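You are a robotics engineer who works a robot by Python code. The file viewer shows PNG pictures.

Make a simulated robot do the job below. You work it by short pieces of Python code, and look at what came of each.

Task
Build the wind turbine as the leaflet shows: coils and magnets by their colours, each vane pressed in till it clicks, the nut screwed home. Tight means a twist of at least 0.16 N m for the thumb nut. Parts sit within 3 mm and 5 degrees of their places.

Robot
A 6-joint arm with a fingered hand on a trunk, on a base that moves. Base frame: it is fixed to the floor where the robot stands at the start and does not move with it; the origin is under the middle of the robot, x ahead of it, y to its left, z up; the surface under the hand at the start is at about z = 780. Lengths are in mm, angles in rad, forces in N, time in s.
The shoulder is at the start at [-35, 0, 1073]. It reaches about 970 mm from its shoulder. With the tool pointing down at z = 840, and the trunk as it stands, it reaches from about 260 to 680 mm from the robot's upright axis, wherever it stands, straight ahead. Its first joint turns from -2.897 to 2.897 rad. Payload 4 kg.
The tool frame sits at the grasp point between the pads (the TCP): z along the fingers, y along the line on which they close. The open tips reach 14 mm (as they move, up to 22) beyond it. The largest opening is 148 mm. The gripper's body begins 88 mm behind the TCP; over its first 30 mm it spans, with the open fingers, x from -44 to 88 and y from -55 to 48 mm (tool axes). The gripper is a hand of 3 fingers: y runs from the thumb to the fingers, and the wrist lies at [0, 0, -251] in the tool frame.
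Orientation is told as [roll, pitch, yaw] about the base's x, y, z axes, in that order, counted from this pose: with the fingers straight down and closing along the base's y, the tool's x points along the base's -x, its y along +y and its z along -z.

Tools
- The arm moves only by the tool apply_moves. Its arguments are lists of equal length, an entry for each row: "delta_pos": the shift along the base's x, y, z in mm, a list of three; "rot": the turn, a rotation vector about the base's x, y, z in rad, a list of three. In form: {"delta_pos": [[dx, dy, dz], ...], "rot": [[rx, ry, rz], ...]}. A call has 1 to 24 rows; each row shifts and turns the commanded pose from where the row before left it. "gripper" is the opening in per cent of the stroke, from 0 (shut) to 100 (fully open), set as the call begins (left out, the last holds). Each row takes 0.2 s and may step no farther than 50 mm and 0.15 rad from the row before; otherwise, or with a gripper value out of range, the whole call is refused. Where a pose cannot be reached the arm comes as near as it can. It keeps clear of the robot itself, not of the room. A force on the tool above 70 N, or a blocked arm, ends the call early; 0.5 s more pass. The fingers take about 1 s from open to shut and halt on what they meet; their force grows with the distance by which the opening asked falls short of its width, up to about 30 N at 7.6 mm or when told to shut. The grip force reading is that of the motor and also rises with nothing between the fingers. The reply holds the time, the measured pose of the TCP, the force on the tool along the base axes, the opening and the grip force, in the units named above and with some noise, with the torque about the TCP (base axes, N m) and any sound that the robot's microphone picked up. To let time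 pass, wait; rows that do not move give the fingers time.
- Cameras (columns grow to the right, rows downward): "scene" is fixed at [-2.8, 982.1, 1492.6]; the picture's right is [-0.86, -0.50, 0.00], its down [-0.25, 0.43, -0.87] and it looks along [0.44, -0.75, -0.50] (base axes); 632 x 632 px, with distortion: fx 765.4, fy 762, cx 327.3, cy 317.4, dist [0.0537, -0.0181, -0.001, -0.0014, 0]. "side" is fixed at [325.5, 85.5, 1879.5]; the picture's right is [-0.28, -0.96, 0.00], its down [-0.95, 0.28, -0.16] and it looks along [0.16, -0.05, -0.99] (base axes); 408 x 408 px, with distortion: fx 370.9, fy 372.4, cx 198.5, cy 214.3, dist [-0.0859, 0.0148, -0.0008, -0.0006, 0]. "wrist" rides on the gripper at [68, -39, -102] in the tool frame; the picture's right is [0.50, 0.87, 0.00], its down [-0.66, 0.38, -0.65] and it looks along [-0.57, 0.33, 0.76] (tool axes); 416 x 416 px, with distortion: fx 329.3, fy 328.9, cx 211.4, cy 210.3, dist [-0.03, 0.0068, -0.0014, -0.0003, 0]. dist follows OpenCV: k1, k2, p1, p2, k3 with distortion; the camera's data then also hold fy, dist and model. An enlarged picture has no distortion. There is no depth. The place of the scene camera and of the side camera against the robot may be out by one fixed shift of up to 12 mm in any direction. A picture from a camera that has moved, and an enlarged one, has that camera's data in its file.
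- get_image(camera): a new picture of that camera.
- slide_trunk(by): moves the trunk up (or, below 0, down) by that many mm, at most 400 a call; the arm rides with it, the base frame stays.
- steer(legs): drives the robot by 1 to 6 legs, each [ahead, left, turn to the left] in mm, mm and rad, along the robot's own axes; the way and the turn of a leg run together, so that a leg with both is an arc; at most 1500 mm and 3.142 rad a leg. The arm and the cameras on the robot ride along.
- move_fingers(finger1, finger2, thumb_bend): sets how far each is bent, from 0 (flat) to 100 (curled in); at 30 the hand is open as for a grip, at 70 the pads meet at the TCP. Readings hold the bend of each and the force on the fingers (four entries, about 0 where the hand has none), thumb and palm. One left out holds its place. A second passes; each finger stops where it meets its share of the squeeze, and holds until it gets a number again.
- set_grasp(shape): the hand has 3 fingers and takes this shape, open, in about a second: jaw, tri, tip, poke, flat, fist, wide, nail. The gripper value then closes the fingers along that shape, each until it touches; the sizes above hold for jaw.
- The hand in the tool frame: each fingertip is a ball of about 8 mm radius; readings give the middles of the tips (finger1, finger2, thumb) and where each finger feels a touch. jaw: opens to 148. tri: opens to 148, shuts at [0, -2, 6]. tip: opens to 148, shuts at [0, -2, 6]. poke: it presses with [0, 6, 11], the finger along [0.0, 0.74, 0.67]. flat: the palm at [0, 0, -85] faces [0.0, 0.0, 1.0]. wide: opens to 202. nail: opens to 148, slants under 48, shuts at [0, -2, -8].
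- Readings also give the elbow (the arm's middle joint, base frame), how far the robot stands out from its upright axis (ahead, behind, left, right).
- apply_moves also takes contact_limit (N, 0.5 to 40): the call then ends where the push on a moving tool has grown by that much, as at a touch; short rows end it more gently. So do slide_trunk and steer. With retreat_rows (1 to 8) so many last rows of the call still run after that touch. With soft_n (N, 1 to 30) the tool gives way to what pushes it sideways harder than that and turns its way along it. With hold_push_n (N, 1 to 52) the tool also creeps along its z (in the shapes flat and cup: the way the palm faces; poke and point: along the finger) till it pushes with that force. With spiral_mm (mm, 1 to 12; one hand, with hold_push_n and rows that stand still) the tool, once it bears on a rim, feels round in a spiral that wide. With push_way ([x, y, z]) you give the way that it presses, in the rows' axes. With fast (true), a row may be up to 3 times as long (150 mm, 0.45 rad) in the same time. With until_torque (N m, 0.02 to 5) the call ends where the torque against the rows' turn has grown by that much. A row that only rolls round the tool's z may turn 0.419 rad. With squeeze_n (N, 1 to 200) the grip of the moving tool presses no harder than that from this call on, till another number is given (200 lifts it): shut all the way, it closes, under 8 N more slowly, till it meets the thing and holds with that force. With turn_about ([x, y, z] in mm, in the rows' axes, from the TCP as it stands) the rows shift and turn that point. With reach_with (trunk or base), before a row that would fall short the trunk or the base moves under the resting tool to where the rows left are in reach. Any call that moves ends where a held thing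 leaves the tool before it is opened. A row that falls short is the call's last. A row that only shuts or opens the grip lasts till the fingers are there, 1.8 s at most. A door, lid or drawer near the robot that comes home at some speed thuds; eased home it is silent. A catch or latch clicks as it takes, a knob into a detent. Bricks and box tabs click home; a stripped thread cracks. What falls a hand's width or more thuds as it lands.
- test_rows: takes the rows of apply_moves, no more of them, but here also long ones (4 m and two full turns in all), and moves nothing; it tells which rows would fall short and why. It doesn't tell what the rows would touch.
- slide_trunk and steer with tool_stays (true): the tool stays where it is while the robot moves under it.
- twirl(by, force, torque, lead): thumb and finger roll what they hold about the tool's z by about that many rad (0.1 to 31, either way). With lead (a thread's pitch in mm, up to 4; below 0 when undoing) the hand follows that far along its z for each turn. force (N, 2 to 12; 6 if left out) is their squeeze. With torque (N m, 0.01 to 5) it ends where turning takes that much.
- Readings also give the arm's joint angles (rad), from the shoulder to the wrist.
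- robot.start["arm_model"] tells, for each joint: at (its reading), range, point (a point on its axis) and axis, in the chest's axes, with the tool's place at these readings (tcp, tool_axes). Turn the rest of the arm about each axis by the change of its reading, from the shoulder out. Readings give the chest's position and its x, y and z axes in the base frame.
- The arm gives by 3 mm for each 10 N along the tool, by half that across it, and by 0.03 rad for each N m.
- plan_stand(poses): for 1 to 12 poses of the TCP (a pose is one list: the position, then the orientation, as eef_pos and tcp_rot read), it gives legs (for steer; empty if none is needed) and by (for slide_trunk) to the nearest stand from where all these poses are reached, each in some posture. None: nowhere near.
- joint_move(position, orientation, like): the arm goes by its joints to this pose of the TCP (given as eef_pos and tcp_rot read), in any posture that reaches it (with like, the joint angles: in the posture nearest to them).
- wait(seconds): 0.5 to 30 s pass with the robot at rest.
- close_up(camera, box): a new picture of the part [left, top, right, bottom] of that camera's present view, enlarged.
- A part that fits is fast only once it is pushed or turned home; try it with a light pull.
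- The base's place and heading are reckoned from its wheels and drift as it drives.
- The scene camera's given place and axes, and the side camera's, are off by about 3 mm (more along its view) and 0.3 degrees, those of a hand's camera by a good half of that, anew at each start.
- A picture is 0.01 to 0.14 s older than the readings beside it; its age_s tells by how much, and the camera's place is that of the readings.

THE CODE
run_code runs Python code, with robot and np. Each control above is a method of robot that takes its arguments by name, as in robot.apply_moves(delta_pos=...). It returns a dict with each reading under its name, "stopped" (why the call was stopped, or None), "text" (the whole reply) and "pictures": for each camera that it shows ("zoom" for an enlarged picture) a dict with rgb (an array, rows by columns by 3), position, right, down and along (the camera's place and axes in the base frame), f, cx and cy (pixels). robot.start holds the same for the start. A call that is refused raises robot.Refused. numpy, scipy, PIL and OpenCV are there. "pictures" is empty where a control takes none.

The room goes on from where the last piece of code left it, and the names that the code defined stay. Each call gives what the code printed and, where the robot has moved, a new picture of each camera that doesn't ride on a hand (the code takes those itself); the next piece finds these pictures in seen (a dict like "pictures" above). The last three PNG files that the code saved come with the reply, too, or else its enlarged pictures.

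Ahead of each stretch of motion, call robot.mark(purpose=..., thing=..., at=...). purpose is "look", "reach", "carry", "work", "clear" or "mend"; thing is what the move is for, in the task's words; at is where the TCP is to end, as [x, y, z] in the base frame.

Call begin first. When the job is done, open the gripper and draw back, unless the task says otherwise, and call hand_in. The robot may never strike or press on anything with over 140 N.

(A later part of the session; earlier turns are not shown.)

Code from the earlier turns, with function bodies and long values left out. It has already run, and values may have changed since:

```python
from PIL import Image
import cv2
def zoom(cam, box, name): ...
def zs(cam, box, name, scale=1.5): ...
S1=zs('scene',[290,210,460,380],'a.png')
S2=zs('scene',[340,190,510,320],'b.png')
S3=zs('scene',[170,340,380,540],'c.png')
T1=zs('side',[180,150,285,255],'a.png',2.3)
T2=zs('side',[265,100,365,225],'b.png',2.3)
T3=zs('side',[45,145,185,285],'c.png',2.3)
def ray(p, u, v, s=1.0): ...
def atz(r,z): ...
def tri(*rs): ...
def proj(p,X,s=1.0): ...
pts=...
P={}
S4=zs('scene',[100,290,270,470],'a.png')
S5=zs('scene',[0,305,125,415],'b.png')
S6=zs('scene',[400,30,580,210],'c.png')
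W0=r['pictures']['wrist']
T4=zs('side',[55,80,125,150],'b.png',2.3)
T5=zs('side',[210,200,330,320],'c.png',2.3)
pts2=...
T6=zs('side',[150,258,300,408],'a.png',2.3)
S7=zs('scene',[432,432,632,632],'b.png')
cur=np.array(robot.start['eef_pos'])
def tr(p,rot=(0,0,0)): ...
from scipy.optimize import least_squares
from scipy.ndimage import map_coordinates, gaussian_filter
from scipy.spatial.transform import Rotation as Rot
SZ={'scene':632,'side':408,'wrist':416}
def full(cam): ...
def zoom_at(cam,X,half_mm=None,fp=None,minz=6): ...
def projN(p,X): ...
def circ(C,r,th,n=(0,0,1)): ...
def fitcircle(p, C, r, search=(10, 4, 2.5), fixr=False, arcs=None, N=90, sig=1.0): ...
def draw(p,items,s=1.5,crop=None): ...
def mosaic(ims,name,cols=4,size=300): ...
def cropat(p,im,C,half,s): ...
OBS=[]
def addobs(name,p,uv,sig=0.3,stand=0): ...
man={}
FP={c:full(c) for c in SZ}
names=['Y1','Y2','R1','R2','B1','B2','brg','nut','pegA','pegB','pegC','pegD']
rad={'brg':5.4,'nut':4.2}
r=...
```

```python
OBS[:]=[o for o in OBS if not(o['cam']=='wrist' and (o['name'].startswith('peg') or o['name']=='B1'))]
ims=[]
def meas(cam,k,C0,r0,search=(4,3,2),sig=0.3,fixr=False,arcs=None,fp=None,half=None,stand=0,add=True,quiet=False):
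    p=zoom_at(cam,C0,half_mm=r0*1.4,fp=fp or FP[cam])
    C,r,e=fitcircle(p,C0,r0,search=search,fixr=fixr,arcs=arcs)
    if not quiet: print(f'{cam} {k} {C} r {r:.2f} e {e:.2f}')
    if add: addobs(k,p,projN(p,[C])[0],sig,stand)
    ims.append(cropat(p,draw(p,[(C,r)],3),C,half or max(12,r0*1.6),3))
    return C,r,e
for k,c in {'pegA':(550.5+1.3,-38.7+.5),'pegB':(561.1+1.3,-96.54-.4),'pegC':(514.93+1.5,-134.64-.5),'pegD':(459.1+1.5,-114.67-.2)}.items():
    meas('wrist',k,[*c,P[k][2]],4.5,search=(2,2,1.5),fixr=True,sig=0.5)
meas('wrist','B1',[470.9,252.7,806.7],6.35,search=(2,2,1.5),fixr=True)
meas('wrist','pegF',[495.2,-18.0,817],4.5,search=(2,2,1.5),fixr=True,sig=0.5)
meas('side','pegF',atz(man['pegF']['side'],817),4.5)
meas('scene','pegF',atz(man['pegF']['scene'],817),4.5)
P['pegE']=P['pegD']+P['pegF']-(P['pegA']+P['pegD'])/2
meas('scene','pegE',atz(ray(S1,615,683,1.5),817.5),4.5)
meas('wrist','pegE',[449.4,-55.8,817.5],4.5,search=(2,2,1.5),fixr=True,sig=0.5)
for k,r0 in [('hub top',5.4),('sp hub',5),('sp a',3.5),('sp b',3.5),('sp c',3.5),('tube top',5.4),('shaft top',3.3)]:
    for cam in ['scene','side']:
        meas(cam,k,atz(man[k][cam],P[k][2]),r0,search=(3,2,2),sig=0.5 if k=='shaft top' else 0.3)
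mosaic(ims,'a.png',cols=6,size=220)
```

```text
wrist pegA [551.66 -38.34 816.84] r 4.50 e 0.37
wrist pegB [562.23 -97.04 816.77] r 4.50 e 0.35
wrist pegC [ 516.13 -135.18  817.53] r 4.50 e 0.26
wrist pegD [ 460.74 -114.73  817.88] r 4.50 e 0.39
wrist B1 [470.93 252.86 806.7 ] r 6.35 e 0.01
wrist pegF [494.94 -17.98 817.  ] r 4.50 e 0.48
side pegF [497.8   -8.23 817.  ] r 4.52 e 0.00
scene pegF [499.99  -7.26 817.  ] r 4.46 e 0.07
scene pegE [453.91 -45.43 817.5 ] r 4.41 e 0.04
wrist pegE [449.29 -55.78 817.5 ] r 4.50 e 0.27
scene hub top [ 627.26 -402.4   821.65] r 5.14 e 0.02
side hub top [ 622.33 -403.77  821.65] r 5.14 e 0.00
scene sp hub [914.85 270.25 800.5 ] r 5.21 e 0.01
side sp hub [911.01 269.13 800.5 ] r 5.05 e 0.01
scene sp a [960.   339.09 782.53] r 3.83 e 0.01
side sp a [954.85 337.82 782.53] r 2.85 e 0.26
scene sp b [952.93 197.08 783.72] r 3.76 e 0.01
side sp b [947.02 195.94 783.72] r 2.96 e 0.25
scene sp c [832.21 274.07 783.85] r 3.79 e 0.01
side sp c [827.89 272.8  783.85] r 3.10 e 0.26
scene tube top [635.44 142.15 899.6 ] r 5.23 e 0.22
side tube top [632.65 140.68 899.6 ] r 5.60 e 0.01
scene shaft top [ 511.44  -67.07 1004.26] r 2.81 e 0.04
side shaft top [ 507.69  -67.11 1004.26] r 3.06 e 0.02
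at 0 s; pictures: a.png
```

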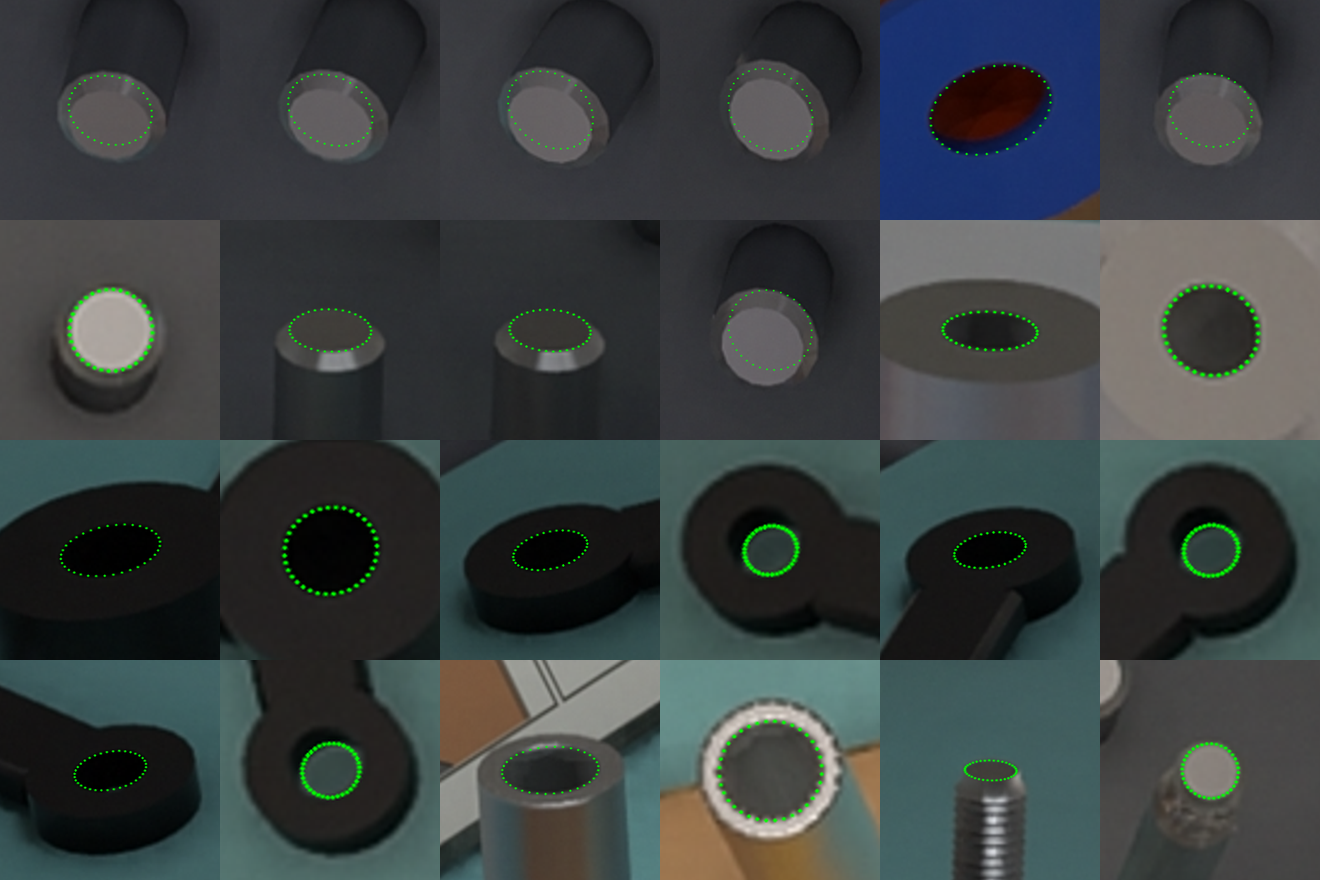

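```python
OBS[:]=[o for o in OBS if not(o['cam']=='wrist' and o['name'].startswith('peg')) and not (o['cam']=='side' and o['name'] in('sp a','sp b','sp c'))]
ims=[]
for k,c in {'pegA':(551.66,-38.34),'pegB':(562.23,-97.04),'pegC':(516.13,-135.18),'pegD':(460.74,-114.73),'pegF':(494.94,-17.98),'pegE':(449.29,-55.78)}.items():
    d=np.array(c)-W0['position'][:2]; d/=np.linalg.norm(d)
    meas('wrist',k,[*(np.array(c)+1.4*d),P[k][2]],4.5,search=(1.5,1.5),fixr=True,sig=0.5)
mosaic(ims,'a.png',cols=6,size=220)
CAL={c:np.zeros(6) for c in SZ}; SOFF={}
GROUPS=[['Y1','Y2','R1','R2','B1','B2'],['peg'+c for c in 'ABCDEF'],['sp a','sp b','sp c']]
EXTRA=[]   # functions (pts)->residuals
def corr(p,cal=None,soff=None,cam=None):
    cam=cam or p['cam']; c=(cal or CAL)[cam]
    M=np.array([p['right'],p['down'],p['along']]).T
    q=dict(p); pos=p['position']+M@c[:3]; M2=M@Rot.from_rotvec(c[3:]).as_matrix()
    if cam=='wrist' and soff is not None:
        Rz=Rot.from_rotvec([0,0,soff[2]]).as_matrix(); O=np.array([506,-76,0.])
        pos=Rz@(pos-O)+O+[soff[0],soff[1],0]; M2=Rz@M2
    q['position']=pos; q['right'],q['down'],q['along']=M2.T
    return q
def BA(verbose=True):
    global CAL,PT
    nm=sorted({o['name'] for o in OBS}); idx={k:i for i,k in enumerate(nm)}
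    st=sorted({o['stand'] for o in OBS if o['stand']!=0})
    wp=sorted({tuple(np.round(o['p']['position'],2)) for o in OBS if o['cam']=='wrist'}); widx={w:i for i,w in enumerate(wp)}
    cams=list(SZ); n0=21; n1=n0+3*len(st); n2=n1+6*len(wp)
    x0=np.concatenate([np.concatenate([CAL[c] for c in cams]),np.zeros(3+3*len(st)+6*len(wp))]+[PT.get(k,P.get(k)) for k in nm])
    Ms={c:np.array([FP[c]['right'],FP[c]['down'],FP[c]['along']]).T for c in ('scene','side')}
    def unpack(x): return {c:x[6*i:6*i+6] for i,c in enumerate(cams)},x[18:21],{s:x[n0+3*i:n0+3*i+3] for i,s in enumerate(st)},x[n1:n2].reshape(-1,6),{k:x[n2+3*i:n2+3*i+3] for k,i in idx.items()}
    def res(x):
        cal,sh,so,wn,pt=unpack(x); R=[]
        for o in OBS:
            if o['cam']=='wrist':
                c2={'wrist':cal['wrist']+wn[widx[tuple(np.round(o['p']['position'],2))]]}
                q=corr(o['p'],c2,so.get(o['stand']))
            else: q=corr(o['p'],cal)
            R.append((projN(q,pt[o['name']][None])[0]-o['uv'])/o['sig'])
        for c in ('scene','side'): R+= [(cal[c][:3]-Ms[c].T@sh)/[2,2,4],cal[c][3:]/0.004]
        R+=[cal['wrist'][:3]/[1.2,1.2,2.4],cal['wrist'][3:]/0.0025,sh/8,(wn/[.15,.15,.15,.0005,.0005,.0005]).ravel()]
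        for s in so.values(): R.append(s/[5,5,0.01])
        for g in GROUPS:
            z=np.array([pt[k][2] for k in g if k in pt]); R.append((z-z.mean())/0.05)
        for f in EXTRA: R.append(np.atleast_1d(f(pt)))
        R.append((x[n2:]-x0[n2:])/100)
        return np.concatenate(R)
    o=least_squares(res,x0,loss='soft_l1',f_scale=2,x_scale='jac')
    cal,sh,so,wn,pt=unpack(o.x); CAL={k:v.copy() for k,v in cal.items()}; SOFF.update(so); PT.update(pt)
    cov=np.linalg.pinv(o.jac.T@o.jac); sd=np.sqrt(np.diag(cov))
    if verbose:
        for c in cams: print(c,CAL[c][:3],np.degrees(CAL[c][3:]))
        print('shift',sh,'stands',so,'cost',o.cost,len(o.fun))
        for k,i in idx.items():
            if verbose is True or k in verbose: print(k,pt[k],'+-',sd[n2+3*i:n2+3*i+3])
        rr=o.fun[:2*len(OBS)].reshape(-1,2)
        for ob,e in zip(OBS,rr):
            if np.linalg.norm(e)>3: print('  big',ob['name'],ob['cam'],e*ob['sig'])
PT={}
def hexa(pt):
    c=np.mean([pt['peg'+k] for k in 'ABCDEF'],0); return (pt['shaft top']-c)[:2]/0.15
EXTRA.append(hexa)
BA()
```

```text
wrist pegA [553.52 -37.65 816.84] r 4.50 e 0.24
wrist pegB [564.04 -96.43 816.77] r 4.50 e 0.18
wrist pegC [ 517.82 -134.87  817.53] r 4.50 e 0.30
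wrist pegD [ 461.77 -114.38  817.88] r 4.50 e 0.26
wrist pegF [496.16 -17.45 817.01] r 4.50 e 0.38
wrist pegE [451.27 -55.67 817.53] r 4.50 e 0.24
scene [ 3.68 -3.92  6.54] [-0.12  0.06  0.21]
side [ 6.83 -3.25 -2.88] [-0.03 -0.01 -0.2 ]
wrist [0.15 0.04 0.27] [-0.08  0.05  0.11]
shift [ 0.57 -7.31  1.18] stands {} cost 22.184546319198024 211
B1 [472.09 255.1  805.91] +- [1.92 1.9  2.47]
B2 [552.71 369.98 805.88] +- [2.11 2.23 2.47]
R1 [531.03 189.49 805.89] +- [1.99 1.78 2.47]
R2 [588.55 274.45 805.9 ] +- [2.14 2.   2.47]
Y1 [592.94 151.86 805.89] +- [2.11 1.74 2.47]
Y2 [458.06 167.8  805.89] +- [1.86 1.7  2.47]
brg [494.63 311.92 811.83] +- [1.98 2.05 2.46]
hub top [ 626.47 -414.15  816.46] +- [2.33 2.11 2.57]
nut [439.06 372.03 803.77] +- [1.94 2.2  2.48]
pegA [555.5  -36.39 814.17] +- [2.01 1.5  2.47]
pegB [565.94 -95.56 814.18] +- [2.04 1.5  2.47]
pegC [ 519.85 -134.21  814.16] +- [1.95 1.5  2.48]
pegD [ 463.48 -113.54  814.16] +- [1.85 1.46 2.47]
pegE [453.03 -54.31 814.16] +- [1.83 1.44 2.47]
pegF [498.94 -15.65 814.16] +- [1.9  1.48 2.47]
shaft top [ 509.49  -74.93 1001.98] +- [1.91 1.47 2.13]
sp a [954.55 333.62 785.64] +- [40.74 27.39 30.13]
sp b [948.11 191.58 785.64] +- [40.46 33.39 30.13]
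sp c [828.39 268.35 785.64] +- [35.37 30.14 30.13]
sp hub [911.18 263.87 801.92] +- [3.   2.2  2.51]
tube top [633.92 134.49 898.4 ] +- [2.18 1.75 2.28]
  big pegF wrist [-0.73  3.65]
at 0 s; pictures: a.png
```

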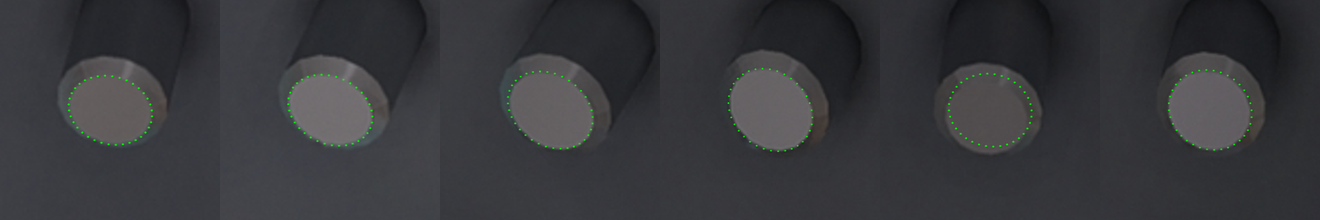

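```python
from scipy.spatial.transform import Slerp
R0=np.diag([-1.,1,-1])
def rz(deg): return Rot.from_euler('z',deg,degrees=True)
def tiltR(az,deg):
    # lean the wrist toward the azimuth az (deg) by deg
    a=np.radians(az); return Rot.from_rotvec(np.radians(deg)*np.array([-np.sin(a),np.cos(a),0]))
def TM(R): return R.as_matrix()@R0
LAST=robot.start
CMD=[np.array(robot.start['eef_pos'],float),Rot.identity()]
def pose(r=None):
    r=r or LAST; return np.array(r['eef_pos'],float),Rot.from_euler('xyz',r['tcp_rot'])
def show(r):
    print('t',r['time_s'],'pos',r['eef_pos'],'rot',np.degrees(r['tcp_rot']).round(2),'F',r['wrist_force'],'T',r['torque'],'w',r['gripper_width'],'gf',r['gripper_force'],'stop',r['stopped'])
    ex={k:v for k,v in r.items() if k not in robot.start and k!='pictures'}
    if ex: print('   ',ex)
def plan(wps,v=42,w=0.13,blend=40,acc=2.5,start=None):
    p0,r0=start or CMD
    ps=[np.array(p0,float)]+[np.array(a[0],float) for a in wps]; rs=[r0]
    for a in wps: rs.append(a[1] if len(a)>1 and a[1] is not None else rs[-1])
    n=len(ps); L=[max(np.linalg.norm(ps[i+1]-ps[i]),1e-6) for i in range(n-1)]
    sl=Slerp(np.arange(n),Rot.concatenate(rs)); D=[];U=[]
    bl=[0]+[min(blend if len(wps[i-1])<3 else wps[i-1][2],L[i-1]/2,L[i]/2) for i in range(1,n-1)]+[0]
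    for i in range(n-1):
        a=bl[i]/L[i]; b=1-bl[i+1]/L[i]
        for t in np.linspace(a,b,40): D.append(ps[i]+(ps[i+1]-ps[i])*t); U.append(i+t)
        if i<n-2:
            A=D[-1]; c=bl[i+1]/L[i+1]; B=ps[i+1]+(ps[i+2]-ps[i+1])*c
            for t in np.linspace(0,1,20)[1:-1]:
                D.append((1-t)**2*A+2*t*(1-t)*ps[i+1]+t*t*B); U.append((1-t)**2*(i+b)+2*t*(1-t)*(i+1)+t*t*(i+1+c))
    D=np.array(D);U=np.clip(np.array(U),0,n-1); RR=sl(U)
    ds=np.maximum(np.linalg.norm(np.diff(D,axis=0),axis=1)/v,(RR[1:]*RR[:-1].inv()).magnitude()/w)+1e-9
    s=np.concatenate([[0],np.cumsum(ds)]); S=s[-1]
    N=max(1,int(np.ceil(S+acc if S>acc else 2*np.sqrt(S*acc))))
    tt=np.linspace(0,N,N*20+1); vel=np.minimum(1,np.minimum(tt,N-tt)/acc); q=np.concatenate([[0],np.cumsum((vel[1:]+vel[:-1])/2)]); q=q[::20]/q[-1]*S
    Q=np.stack([np.interp(q,s,D[:,k]) for k in range(3)],1); RQ=sl(np.clip(np.interp(q,s,U),0,n-1))
    return Q,RQ
def rows(Q,RQ): return np.diff(Q,axis=0).tolist(),(RQ[1:]*RQ[:-1].inv()).as_rotvec().tolist()
def test(wps,**k):
    Q,RQ=plan(wps,**k); out=[]
    st=max(1,int(np.ceil((len(Q)-1)/24))); ii=list(range(0,len(Q)-1,st))+[len(Q)-1]
    d,r=rows(Q[ii],RQ[ii]); t=robot.test_rows(delta_pos=d,rot=r)['text'].split('\n')[0]; print(len(Q)-1,'rows:',t); return t.startswith('every')
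def go(wps,v=42,w=0.13,blend=40,acc=2.5,still=0,quiet=False,**kw):
    global LAST
    Q,RQ=plan(wps,v,w,blend,acc); d,r=rows(Q,RQ); d+=[[0,0,0]]*still; r+=[[0,0,0]]*still
    for i in range(0,len(d),24):
        LAST=robot.apply_moves(delta_pos=d[i:i+24],rot=r[i:i+24],**kw)
        if LAST['stopped']: break
    if LAST['stopped']: CMD[:]=pose()
    else: CMD[:]=[Q[-1],RQ[-1]]
    if not quiet: show(LAST)
    return LAST
def act(d,r=None,quiet=False,**kw):
    global LAST
    d=np.array(d,float).reshape(-1,3); r=np.zeros_like(d) if r is None else np.array(r,float).reshape(-1,3)
    LAST=robot.apply_moves(delta_pos=d.tolist(),rot=r.tolist(),**kw)
    if LAST['stopped'] or any(k in kw for k in('soft_n','hold_push_n','turn_about')): CMD[:]=pose()
    else:
        CMD[0]=CMD[0]+d.sum(0)
        for a in r: CMD[1]=Rot.from_rotvec(a)*CMD[1]
    if not quiet: show(LAST)
    return LAST
def mark(purpose,thing,at): robot.mark(purpose=purpose,thing=thing,at=[float(a) for a in at])
Rc=rz(-20.4)
tgt=np.array([*PT['R1'][:2],805.5])
wp=[(tgt+[-10,-10,130],Rc),(tgt+[0,0,55],Rc)]
if test(wp):
    mark('reach','red coil',tgt)
    r=go(wp,gripper=37)
    print(r['text']); print(r['pictures'].keys(), CMD[0])
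    w=full('wrist'); Image.fromarray(w['rgb']).resize((832,832),Image.BICUBIC).save('a.png')
    p=zoom_at('scene',CMD[0]+[0,0,70],half_mm=150); Image.fromarray(p['rgb']).resize((948,948),Image.BICUBIC).save('b.png')
```

```text
13 rows: every row is in reach
t 3.0 pos [531.8, 188.9, 862.0] rot [  0.06  -0.23 -20.23] F [0.5, -0.1, -0.3] T [0.0, 0.0, 0.05] w 54.0 gf 0.1 stop None
    {"joints allow a turn about the tool's z of": [3.84, -2.094]}
time_s: 3.0
eef_pos: [531.8, 188.9, 862.0]
tcp_rot: [0.001, -0.004, -0.353]
wrist_force: [0.5, -0.1, -0.3]
torque: [0.0, 0.0, 0.05]
gripper_width: 54.0
gripper_force: 0.1
shape: jaw
bend: [55.0, 55.0, 55.0]
finger forces: [0.1, 0.0, 0.1, 0.0, 0.1, 0.0]
fingertips: [[31.2, 17.5, 5.7], [-31.5, 17.9, 6.4], [0.1, -35.1, 6.2]]
joint angles: [-0.332, 0.67, 0.0, 1.412, -0.073, 0.901, -0.846]
elbow: [255.3, 86.9, 1299.1]
joints allow a turn about the tool's z of: [3.84, -2.094]
trunk travel left (down, up): [-225.0, 92.0]
robot x, y, heading: [0.9, 0.5, 0.001]
stands out: [603.0, 302.0, 354.0, 260.0]
chest position: [-64.0, -0.6, 1077.3]
chest axes: [[0.9857, 0.0, -0.1686], [0.0, 1.0, 0.0], [0.1686, 0.0, 0.9857]]
dict_keys([]) [531.03 189.49 860.5 ]
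at 3 s; pictures: scene, side, a.png, b.png
```

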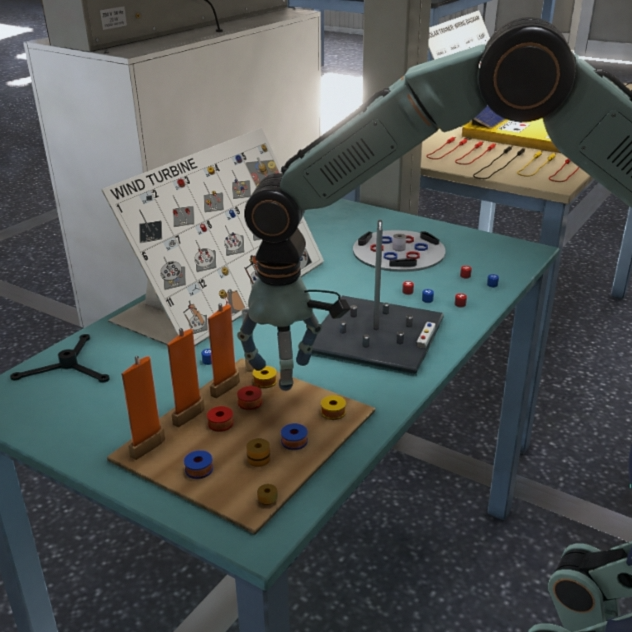

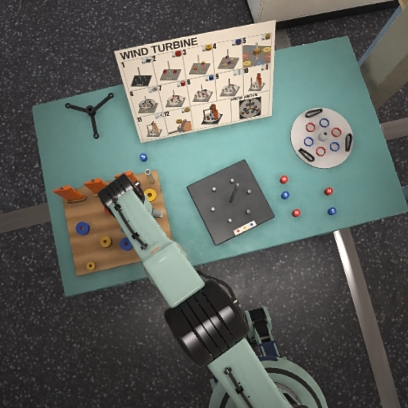

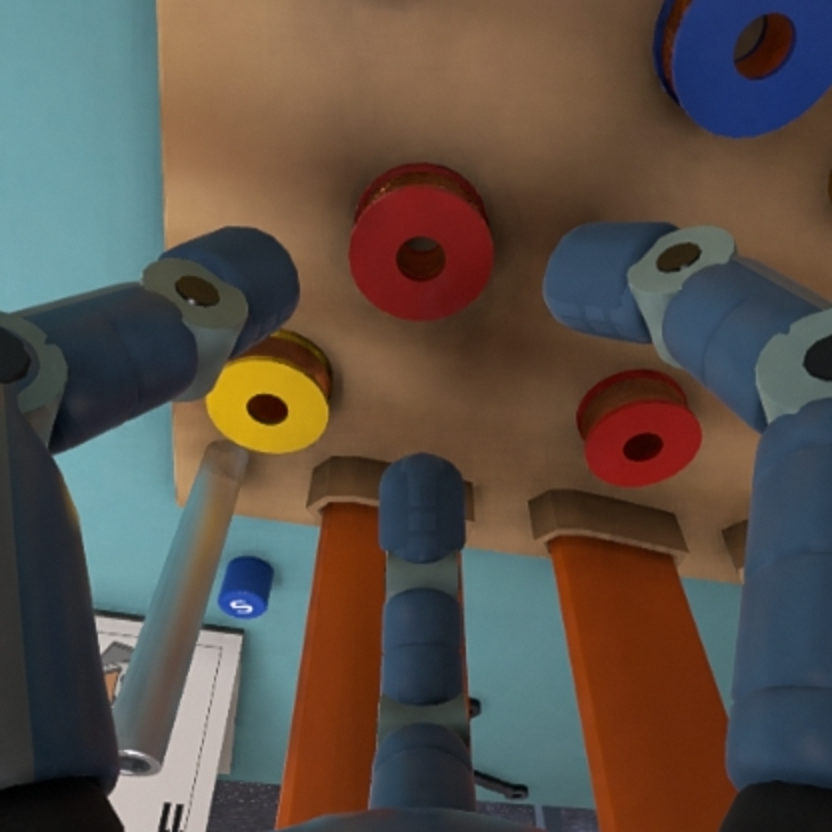

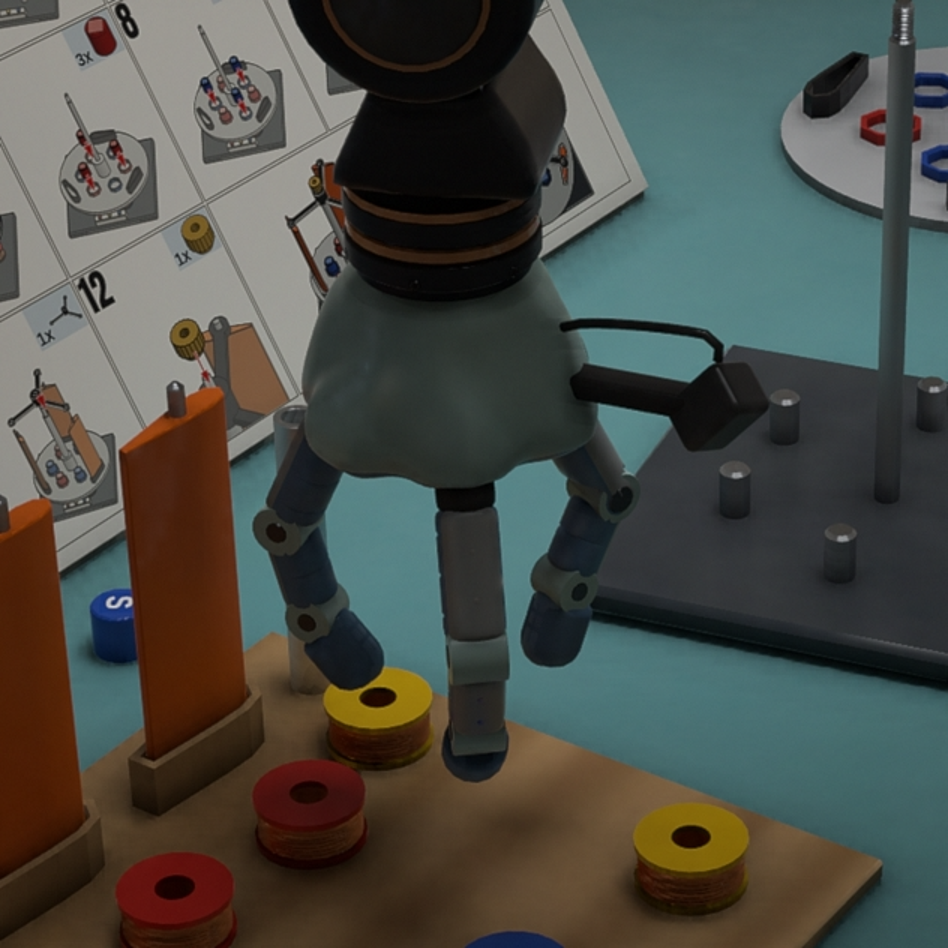

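```python
STAND=0
def cp(p): return corr(p,soff=SOFF.get(STAND))
def meas2(cam,k,C0,r0,search=(6,3,2),sig=0.3,fixr=False,arcs=None,fp=None,half=None,add=True,quiet=False):
    fp=fp or full(cam)
    p=zoom_at(cam,C0,half_mm=r0*1.6+3,fp=cp(fp)); q=cp(p)
    C,r,e=fitcircle(q,C0,r0,search=search,fixr=fixr,arcs=arcs)
    if not quiet: print(f'{cam} {k} {C} r {r:.2f} e {e:.2f} moved {C-C0}')
    if add: addobs(k,p,projN(q,[C])[0],sig,STAND if cam=='wrist' else 0)
    ims.append(cropat(q,draw(q,[(C,r)],2),C,half or max(12,r0*1.6),2))
    return C,r,e
ims=[]
for k in ['R1','R2','Y1','B1']: meas2('wrist',k,PT[k],6.35,fp=w,sig=0.6,search=(12,5,3))
meas2('side','pegE',PT['pegE'],4.5)
mosaic(ims,'a.png',cols=5,size=220)
BA(['R1','pegF','shaft top'])
pc=cp(p); X,Rm=pose(); M=TM(Rm)
def inplane(pc,uv,s,ang,off):
    o,d=ray(pc,*uv,s); o=M.T@(o-X); d=M.T@d
    e=np.array([np.cos(np.radians(ang)),np.sin(np.radians(ang)),0]); n=np.array([-e[1],e[0],0]); n*=np.sign(n@o)
    t=(off-o@n)/(d@n); Y=o+t*d; return np.array([Y@e,Y[2]])
print('f2',inplane(pc,(276,531),1.5,150,9),inplane(pc,(305,623),1.5,150,9))
print('th',inplane(pc,(622,493),1.5,270,9),inplane(pc,(579,591),1.5,270,9))
wc=cp(w)
print('wrist th',inplane(wc,(197,291),2,270,9),inplane(wc,(5,355),2,270,9),'f1',inplane(wc,(679,257),2,30,9),inplane(wc,(828,357),2,30,9))
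print('tcp by camera',w['position']-M@np.array([68,-39,-102]), M.T@np.array([w['right'],w['down'],w['along']]).T)
```

```text
wrist R1 [530.61 189.4  805.89] r 6.21 e 1.35 moved [-0.42 -0.1   0.  ]
wrist R2 [589.06 274.81 805.9 ] r 6.56 e 0.02 moved [0.51 0.36 0.  ]
wrist Y1 [593.53 151.62 805.89] r 6.55 e 0.05 moved [ 0.59 -0.23  0.  ]
wrist B1 [471.93 255.36 805.91] r 6.58 e 0.25 moved [-0.16  0.26  0.  ]
side pegE [452.88 -54.4  814.16] r 4.55 e 0.00 moved [-0.15 -0.08  0.  ]
scene [ 3.66 -4.51  8.84] [-0.13  0.05  0.21]
side [ 7.06 -3.62 -1.  ] [-0.03 -0.03 -0.21]
wrist [-0.15  0.31  1.17] [-0.07  0.07  0.1 ]
shift [ 1.14 -8.11  0.68] stands {} cost 37.83721037193998 227
R1 [531.15 189.22 806.42] +- [1.26 1.   1.78]
pegF [499.28 -15.49 814.68] +- [1.16 0.94 1.78]
shaft top [ 509.8   -74.66 1002.14] +- [1.13 0.92 1.83]
  big pegF wrist [-0.7   3.68]
  big R1 wrist [-0.19  3.75]
f2 [ 59.78 -43.18] [51.38 -9.84]
th [ 59.77 -46.2 ] [ 41.47 -15.82]
wrist th [ 42.07 -16.26] [ 56.8  -43.16] f1 [ 50.53 -13.82] [ 57.85 -44.42]
tcp by camera [531.21 190.24 863.21] [[ 0.5  -0.66 -0.57]
 [ 0.87  0.38  0.33]
 [ 0.   -0.65  0.76]]
at 3 s; pictures: a.png
```

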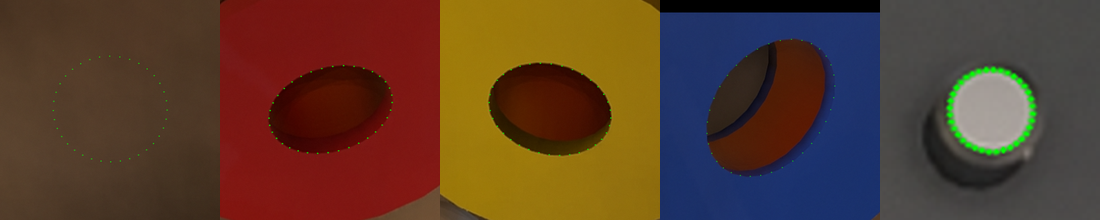

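```python
OBS[:]=[o for o in OBS if not(o['cam']=='wrist' and o['name']=='R1' and o['sig']==0.6) and not (o['cam']=='wrist' and o['name']=='pegF')]
w=full('wrist'); print(proj(cp(w),PT['R1']), w['position'],w['age_s'])
p=zoom_at('wrist',PT['R1'],half_mm=25,fp=w); print({k:v for k,v in p.items() if k!='rgb'})
p2=zoom_at('wrist',PT['R1'],half_mm=13,fp=w); print({k:v for k,v in p2.items() if k!='rgb'})
mosaic([w['rgb'],p['rgb'],p2['rgb']],'a.png',cols=3,size=416)
```

```text
[209.14 123.19] [453.4 177.1 965. ] 0.031
{'position': array([453.4, 177.1, 965. ]), 'right': array([-0.17,  0.99, -0.  ]), 'down': array([0.74, 0.13, 0.66]), 'along': array([ 0.65,  0.11, -0.76]), 'f': 1417.9, 'cx': 218.1, 'cy': 576.7, 'age_s': 0.031, 'cam': 'wrist'}
{'position': array([453.4, 177.1, 965. ]), 'right': array([-0.17,  0.99, -0.  ]), 'down': array([0.74, 0.13, 0.66]), 'along': array([ 0.65,  0.11, -0.76]), 'f': 1972.8, 'cx': 219.4, 'cy': 723.5, 'age_s': 0.031, 'cam': 'wrist'}
at 3 s; pictures: a.png
```

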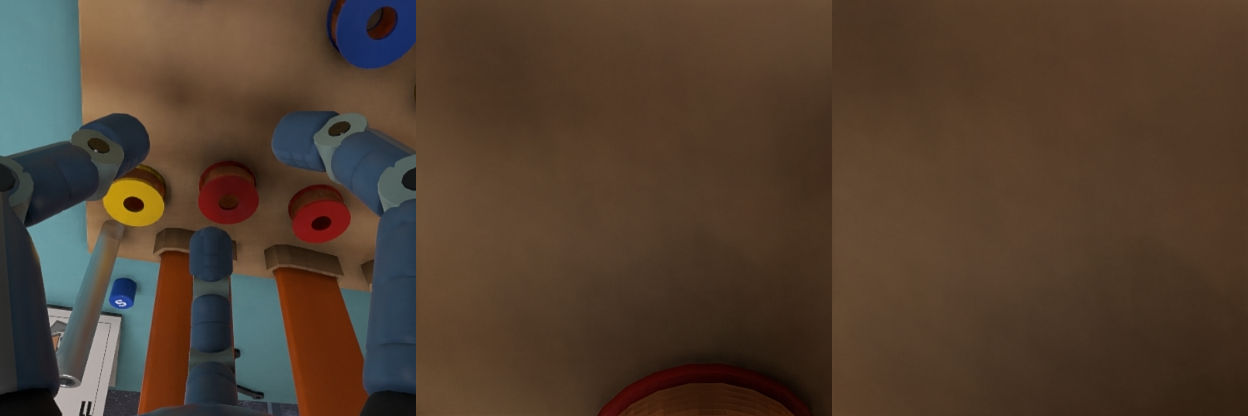

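```python
for o in OBS:
    if o['name']=='R1': o['name']='R1old'
PT['R1old']=PT['R1'].copy(); GROUPS[0].append('R1old')
C0=atz(ray(cp(w),227,202),806.2); print(C0)
ims=[]
C,_,_=meas2('wrist','R1',C0,6.45,fp=w,sig=0.6,search=(14,6,3)); PT['R1']=C
meas2('scene','R1',C,6.4)
for k in ['Y2','B1','B2','R2']: meas2('scene',k,PT[k],6.4,add=False)
meas2('scene','pegF',PT['pegF'],4.5,add=False,search=(3,2))
mosaic(ims,'a.png',cols=7,size=180)
BA(['R1','R2','Y1','pegF','shaft top'])
```

```text
[581.65 208.98 806.2 ]
wrist R1 [580.57 209.7  806.2 ] r 5.76 e 0.83 moved [-1.09  0.72  0.  ]
scene R1 [581.54 209.61 806.2 ] r 6.42 e 0.04 moved [ 0.98 -0.09  0.  ]
scene Y2 [458.43 167.6  806.42] r 6.35 e 0.06 moved [-0.04  0.06  0.  ]
scene B1 [472.52 254.66 806.44] r 6.36 e 0.02 moved [ 0.02 -0.01  0.  ]
scene B2 [552.91 369.39 806.42] r 6.36 e 0.02 moved [0.   0.03 0.  ]
scene R2 [588.72 274.01 806.44] r 6.42 e 0.01 moved [0. 0. 0.]
scene pegF [499.41 -15.57 814.68] r 4.45 e 0.06 moved [ 0.13 -0.07  0.  ]
scene [ 3.68 -4.61  8.6 ] [-0.12  0.05  0.19]
side [ 6.95 -3.87 -1.37] [-0.04 -0.03 -0.22]
wrist [0.07 0.23 0.92] [-0.12  0.05  0.09]
shift [ 1.24 -8.07  0.89] stands {} cost 32.13897018945537 231
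R1 [581.02 209.93 806.63] +- [1.26 0.99 1.76]
R2 [588.74 274.15 806.66] +- [1.28 1.03 1.76]
Y1 [593.18 151.81 806.66] +- [1.19 0.96 1.76]
pegF [499.5  -15.51 814.91] +- [1.15 0.93 1.77]
shaft top [ 509.92  -74.61 1002.38] +- [1.12 0.91 1.82]
  big R1 wrist [0.1  5.58]
  big R1 scene [1.26 0.36]
at 3 s; pictures: a.png
```

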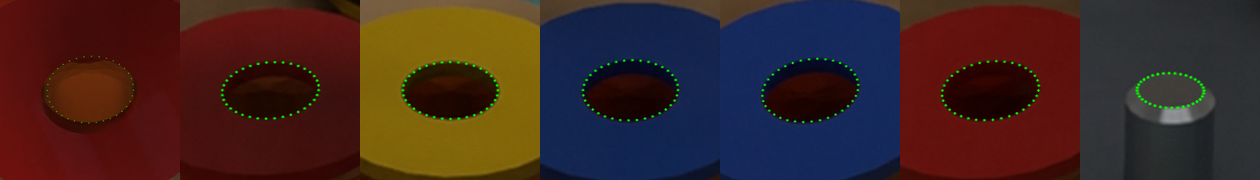

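```python
OBS[:]=[o for o in OBS if not(o['cam']=='wrist' and o['name']=='R1')]
BA(['R1'])
for s in (S1,S2,S3,S4,S5,S6,S7): s['cam']='scene'
for s in (T1,T2,T3,T4,T5,T6): s['cam']='side'
X,Rm=pose(robot.start); M=TM(Rm); pc=cp(S6)
print('open f2',inplane(pc,(185,606),1.5,150,9),inplane(pc,(132,722),1.5,150,9))
for k,(a,ua,b,ub) in {**pts,**pts2}.items():
    if k[0] in 'VNS' or k.startswith('board'):
        Xk,e=tri(ray(cp(a),*ua,1.5),ray(cp(b),*ub,2.3)); PT[k]=Xk; print(k,Xk,e)
ims=[]
for k in ['V1','V2','V3']:
    p=zoom_at('scene',PT[k+'pin']+[0,0,-15],half_mm=45); ims.append(p['rgb'])
for k in ['V1','V2','V3']:
    p=zoom_at('side',PT[k+'pin']+[0,0,-15],half_mm=45); ims.append(p['rgb'])
mosaic(ims,'a.png',cols=3,size=420)
```

```text
scene [ 3.76 -4.86  8.82] [-0.13  0.05  0.2 ]
side [ 7.18 -3.81 -1.17] [-0.03 -0.04 -0.21]
wrist [-0.09  0.26  1.01] [-0.12  0.05  0.1 ]
shift [ 1.2  -8.3   0.95] stands {} cost 9.374177645459934 229
R1 [581.49 209.81 806.71] +- [1.24 1.   1.77]
open f2 [ 68.21 -48.99] [ 80.26 -17.19]
N1 [ 529.58 -250.25  801.26] [0.03 0.03]
S1 [ 483.22 -238.94  801.13] [0.17 0.17]
N2 [ 457.51 -370.5   801.52] [0.36 0.36]
S2 [ 396.95 -360.68  801.37] [0.34 0.34]
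board c1 [409.58 125.61 788.01] [0.16 0.16]
board c2 [423.68 422.95 785.52] [0.4 0.4]
V1pin [637.43 193.79 940.06] [0.35 0.35]
V2pin [641.27 278.66 939.79] [0.13 0.13]
V3pin [645.02 363.   939.53] [0.04 0.04]
V1te [638.5  221.31 927.66] [0.03 0.03]
V2te [642.58 306.23 927.32] [0.3 0.3]
V3te [646.35 391.42 927.32] [0.08 0.08]
S3 [714.82 140.91 800.85] [0.21 0.21]
at 3 s; pictures: a.png
```

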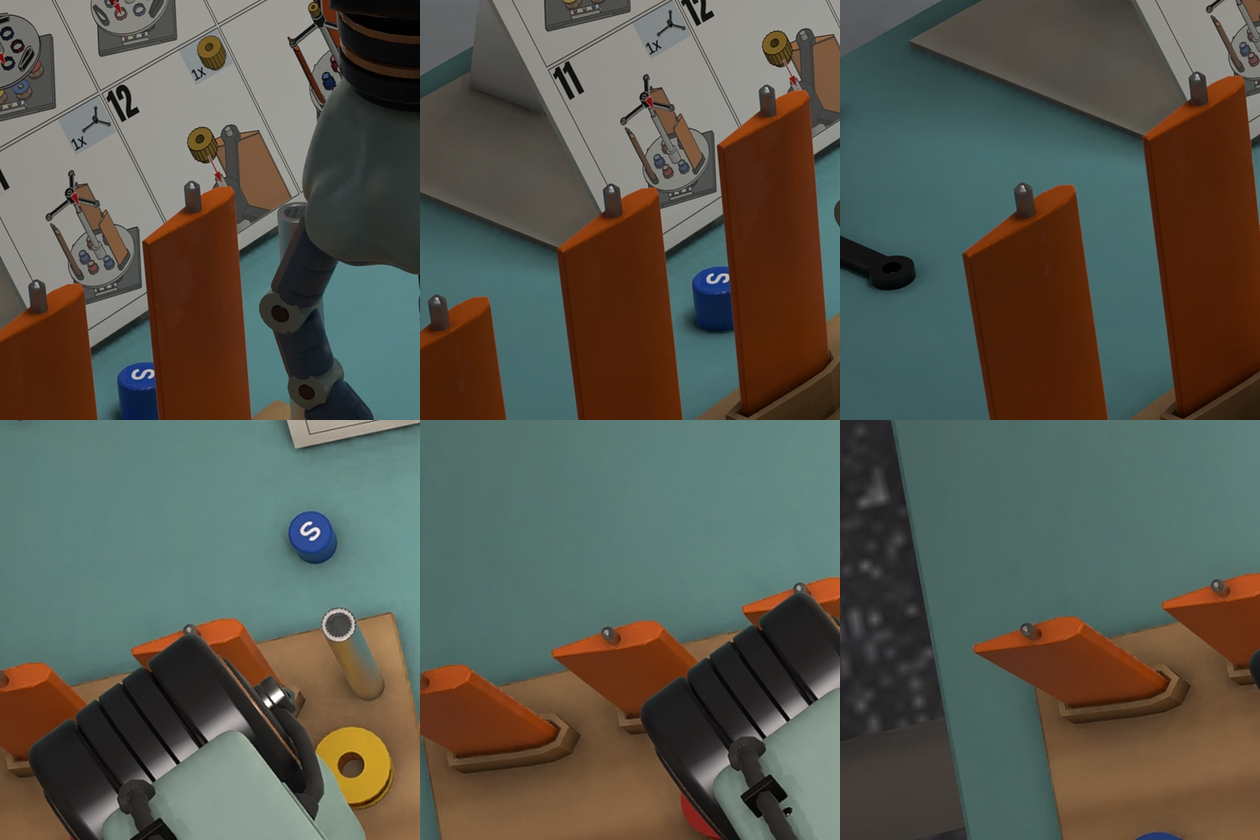

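```python
def seg(a,b,n): return np.linspace(np.array(a,float),np.array(b,float),n)
def hand_pts(rr):
    rr=np.broadcast_to(rr,3); S=[];T=[]
    for i,(ang,r) in enumerate(zip((30,150,270),rr)):
        e=np.array([np.cos(np.radians(ang)),np.sin(np.radians(ang))])
        r2=59+(r-35)*.2; r3=(51+(r-35)*.62) if i<2 else (44+(r-35)*.78)
        L=np.vstack([seg((36,-88),(r2,-45),8),seg((r2,-45),(r3,-13),6)[1:],seg((r3,-13),(r,6),6)[1:]])
        rad=np.r_[np.full(13,10.),np.linspace(9.8,8.5,5)]
        S.append(np.c_[np.outer(L[:,0],e),L[:,1],rad]); T+=[f'f{i+1}']*13+[f'tip{i+1}']*5
    th=np.radians(np.arange(0,360,5.))
    hexr=46.5-2.5*np.cos(6*th)
    for z,k in [(-85,hexr),(-100,hexr),(-118,hexr),(-136,hexr),(-155,36),(-175,34),(-195,44),(-215,45),(-251,48)]:
        S.append(np.c_[k*np.cos(th),k*np.sin(th),np.full(len(th),z),np.zeros(len(th))]); T+=['body']*len(th)
    for k in (0,8,16,24,32,40):
        S.append(np.c_[k*np.cos(th[::3]),k*np.sin(th[::3]),np.full(24,-85),np.zeros(24)]); T+=['palm']*24
    S.append(np.c_[seg((40,-23,-110),(66,-38,-110),4),np.full(4,8.)]); S.append([[73,-42,-109,17]]); S.append(np.c_[seg((40,-23,-128),(72,-42,-128),5),np.full(5,5.)]); T+=['cam']*10
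    return np.vstack(S),np.array(T)
OB={}
def cyl(c,r,z0,z1): return ('c',np.array(c[:2],float),r,z0,z1)
def box(c,hx,hy,ang,z0,z1): return ('b',np.array(c[:2],float),(hx,hy,ang),z0,z1)
def sdf(o,X):
    d=X[:,:2]-o[1]
    if o[0]=='c': h=np.linalg.norm(d,axis=1)-o[2]
    else:
        hx,hy,a=o[2]; a=np.radians(a); q=np.abs(np.c_[d@[np.cos(a),np.sin(a)],d@[-np.sin(a),np.cos(a)]])-[hx,hy]
        h=np.linalg.norm(np.maximum(q,0),axis=1)+np.minimum(q.max(1),0)
    v=np.maximum(X[:,2]-o[4],o[3]-X[:,2])
    return np.hypot(np.maximum(h,0),np.maximum(v,0))+np.minimum(np.maximum(h,v),0)
def clear(X,R,rr,skip=(),ob=None,top=1):
    S,T=hand_pts(rr); W=X+S[:,:3]@TM(R).T; out=[]
    for k,o in (ob or OB).items():
        if k in skip: continue
        d=sdf(o,W)-S[:,3]; j=d.argmin(); out.append((round(float(d[j]),1),k,str(T[j])))
    out.sort(); return out[0] if top==1 else out[:top]
for k in ['Y1','Y2','R1','R2','B1','B2']: OB[k]=cyl(PT[k],19,788,807)
OB['brg']=cyl(PT['brg'],16,788,812.5); OB['nut']=cyl(PT['nut'],13,788,804.5); OB['tube']=cyl(PT['tube top'],7.5,788,899)
for k in ['V1','V2','V3']:
    OB[k]=box(PT[k+'pin'],5.5,29,-2.6,788,928); OB[k+'p']=cyl(PT[k+'pin'],3,900,941); OB[k+'h']=box(PT[k+'pin'],9,33,-2.6,788,809)
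SH=PT['shaft top'].copy(); OB['shaft']=cyl(SH,5,790,1003)
def tcp_for(C,R,loc=(0,0,6)): return np.array(C,float)-TM(R)@np.array(loc,float)
def search(C,rr,skip,tilts,azs,yaws,ob=None,n=4):
    for t in tilts:
        res=[]
        for az in (azs if t else [0]):
            for y in yaws:
                R=tiltR(az,t)*rz(y); res.append((clear(tcp_for(C,R),R,rr,skip,ob),az,y))
        res.sort(key=lambda a:-a[0][0]); print('  tilt',t,res[:n])
for k in ['R1','R2']:
    print(k); search([*PT[k][:2],799.5],31,[k],[0,4,7,10],[160,180,200],range(-120,61,5))
ob={k:v for k,v in OB.items() if k not in('R1','R2')}
print('R1 w/o R2'); search([*PT['R1'][:2],799.5],31,[],[0,4,7],[160,180,200],range(-120,61,5),ob)
print('Y1'); search([*PT['Y1'][:2],799.5],31,['Y1'],[0,4,7,10,13],[140,160,180,200],range(-120,61,5),ob)
```

```text
R1
  tilt 0 [((0.7, 'R2', 'tip2'), 0, 35), ((-0.6, 'Y1', 'tip2'), 0, -85), ((-0.6, 'Y1', 'tip3'), 0, 30), ((-1.4, 'R2', 'tip1'), 0, -80)]
  tilt 4 [((1.5, 'Y1', 'tip3'), 200, 35), ((1.0, 'R2', 'tip2'), 180, 35), ((0.5, 'Y1', 'tip3'), 160, 30), ((0.3, 'R2', 'tip1'), 160, -85)]
  tilt 7 [((1.3, 'Y1', 'tip3'), 200, 35), ((1.2, 'R2', 'tip2'), 180, 35), ((1.1, 'Y1', 'tip3'), 160, 30), ((0.6, 'R2', 'tip1'), 200, -80)]
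  tilt 10 [((1.7, 'Y1', 'tip3'), 160, 30), ((1.7, 'R2', 'tip1'), 200, -80), ((1.7, 'R2', 'tip2'), 200, 40), ((1.5, 'R2', 'tip2'), 180, 35)]
R2
  tilt 0 [((0.1, 'V2', 'body'), 0, 50), ((-0.3, 'V2h', 'tip2'), 0, -70), ((-0.8, 'V2', 'body'), 0, -75), ((-0.8, 'V2', 'body'), 0, 45)]
  tilt 4 [((4.5, 'V2', 'body'), 180, -100), ((4.5, 'V2', 'body'), 180, -85), ((4.5, 'V2', 'body'), 180, 20), ((4.5, 'V2', 'body'), 180, 35)]
  tilt 7 [((9.2, 'V2', 'body'), 180, -90), ((9.2, 'V2', 'body'), 180, 25), ((9.2, 'V2', 'body'), 180, 30), ((8.6, 'V2', 'body'), 160, -95)]
  tilt 10 [((13.5, 'V2', 'body'), 160, 30), ((12.5, 'R1', 'tip3'), 180, 30), ((12.4, 'R1', 'tip2'), 160, -90), ((11.2, 'R1', 'tip3'), 200, 30)]
R1 w/o R2
  tilt 0 [((1.7, 'V1', 'f2'), 0, -80), ((1.7, 'Y1', 'tip3'), 0, 35), ((1.7, 'V1', 'f3'), 0, 40), ((-0.6, 'Y1', 'tip2'), 0, -85)]
  tilt 4 [((5.0, 'Y1', 'tip3'), 160, 40), ((4.5, 'Y1', 'tip3'), 180, 40), ((4.0, 'Y1', 'tip3'), 200, 40), ((3.4, 'Y1', 'tip2'), 160, -80)]
  tilt 7 [((5.5, 'Y1', 'tip3'), 160, 40), ((4.8, 'Y1', 'tip3'), 180, 40), ((4.7, 'V1', 'f2'), 180, -75), ((4.7, 'V1', 'f3'), 180, 45)]
Y1
  tilt 0 [((-5.0, 'tube', 'body'), 0, -70), ((-5.0, 'tube', 'body'), 0, 50), ((-5.7, 'tube', 'body'), 0, -95), ((-5.7, 'tube', 'body'), 0, -75)]
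  tilt 4 [((-1.1, 'tube', 'body'), 180, -80), ((-1.1, 'tube', 'body'), 180, 40), ((-1.4, 'tube', 'body'), 180, -85), ((-1.4, 'tube', 'body'), 180, 35)]
  tilt 7 [((2.8, 'tube', 'body'), 180, -85), ((2.8, 'tube', 'body'), 180, 35), ((2.0, 'V1', 'body'), 180, -80), ((2.0, 'V1', 'body'), 180, 40)]
  tilt 10 [((7.3, 'tube', 'body'), 180, -85), ((7.3, 'tube', 'body'), 180, 35), ((6.1, 'tube', 'body'), 180, -90), ((6.1, 'tube', 'body'), 180, 30)]
  tilt 13 [((8.9, 'V1h', 'tip1'), 180, -90), ((8.9, 'V1h', 'tip2'), 180, 30), ((8.9, 'tube', 'tip3'), 180, 35), ((8.7, 'tube', 'tip3'), 160, 35)]
at 3 s; pictures: none, as the robot has not moved
```

```python
def pathclear(wps,rr,skip=(),**k):
    Q,RQ=plan(wps,**k); out=[]
    for i in range(len(Q)-1):
        sl=Slerp([0,1],RQ[i:i+2])
        for t in (0.25,0.5,0.75,1): out.append(clear(Q[i]+(Q[i+1]-Q[i])*t,sl(t),rr,skip)+(i,))
    out.sort(); print('clearance',out[0]); return out[0][0]
Rg=tiltR(180,5)*rz(27); G=tcp_for([*PT['R2'][:2],800.7],Rg)
wp=[(G+[-30,-20,42],Rg),(G+[0,0,28],Rg)]
print(G,clear(G,Rg,32,['R2'],top=4))
if pathclear(wp,35)>4 and test(wp):
    mark('reach','red coil',G)
    r=go(wp,gripper=32.5)
    w=full('wrist'); ims=[w['rgb']]
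    meas2('wrist','R2',PT['R2'],6.5,fp=w,sig=0.8,search=(16,6,3),add=False)
    meas2('scene','R2',PT['R2'],6.4,add=False)
    p=zoom_at('scene',CMD[0]+[0,0,40],half_mm=120); ims.append(p['rgb'])
    mosaic(ims,'a.png',cols=2,size=500); print(CMD[0],np.degrees(CMD[1].as_euler('xyz')))
```

```text
[588.3  273.95 806.68] [(5.8, 'V2', 'body'), (10.3, 'V2p', 'body'), (11.0, 'R1', 'tip3'), (12.4, 'V1', 'f3')]
clearance (5.8, 'V2', 'body', 9)
10 rows: every row is in reach
t 5.7 pos [587.8, 274.5, 835.1] rot [-2.18 -4.41 27.1 ] F [-0.1, -1.5, 0.1] T [-0.02, -0.02, 0.0] w 48.6 gf 0.1 stop None
    {"joints allow a turn about the tool's z of": [4.538, -1.396]}
wrist R2 [588.96 274.3  806.71] r 6.53 e 0.23 moved [0.13 0.35 0.  ]
scene R2 [588.85 273.97 806.71] r 6.43 e 0.04 moved [0.02 0.02 0.  ]
[588.3  273.95 834.68] [-2.27 -4.45 27.09]
at 6 s; pictures: scene, side, a.png
```

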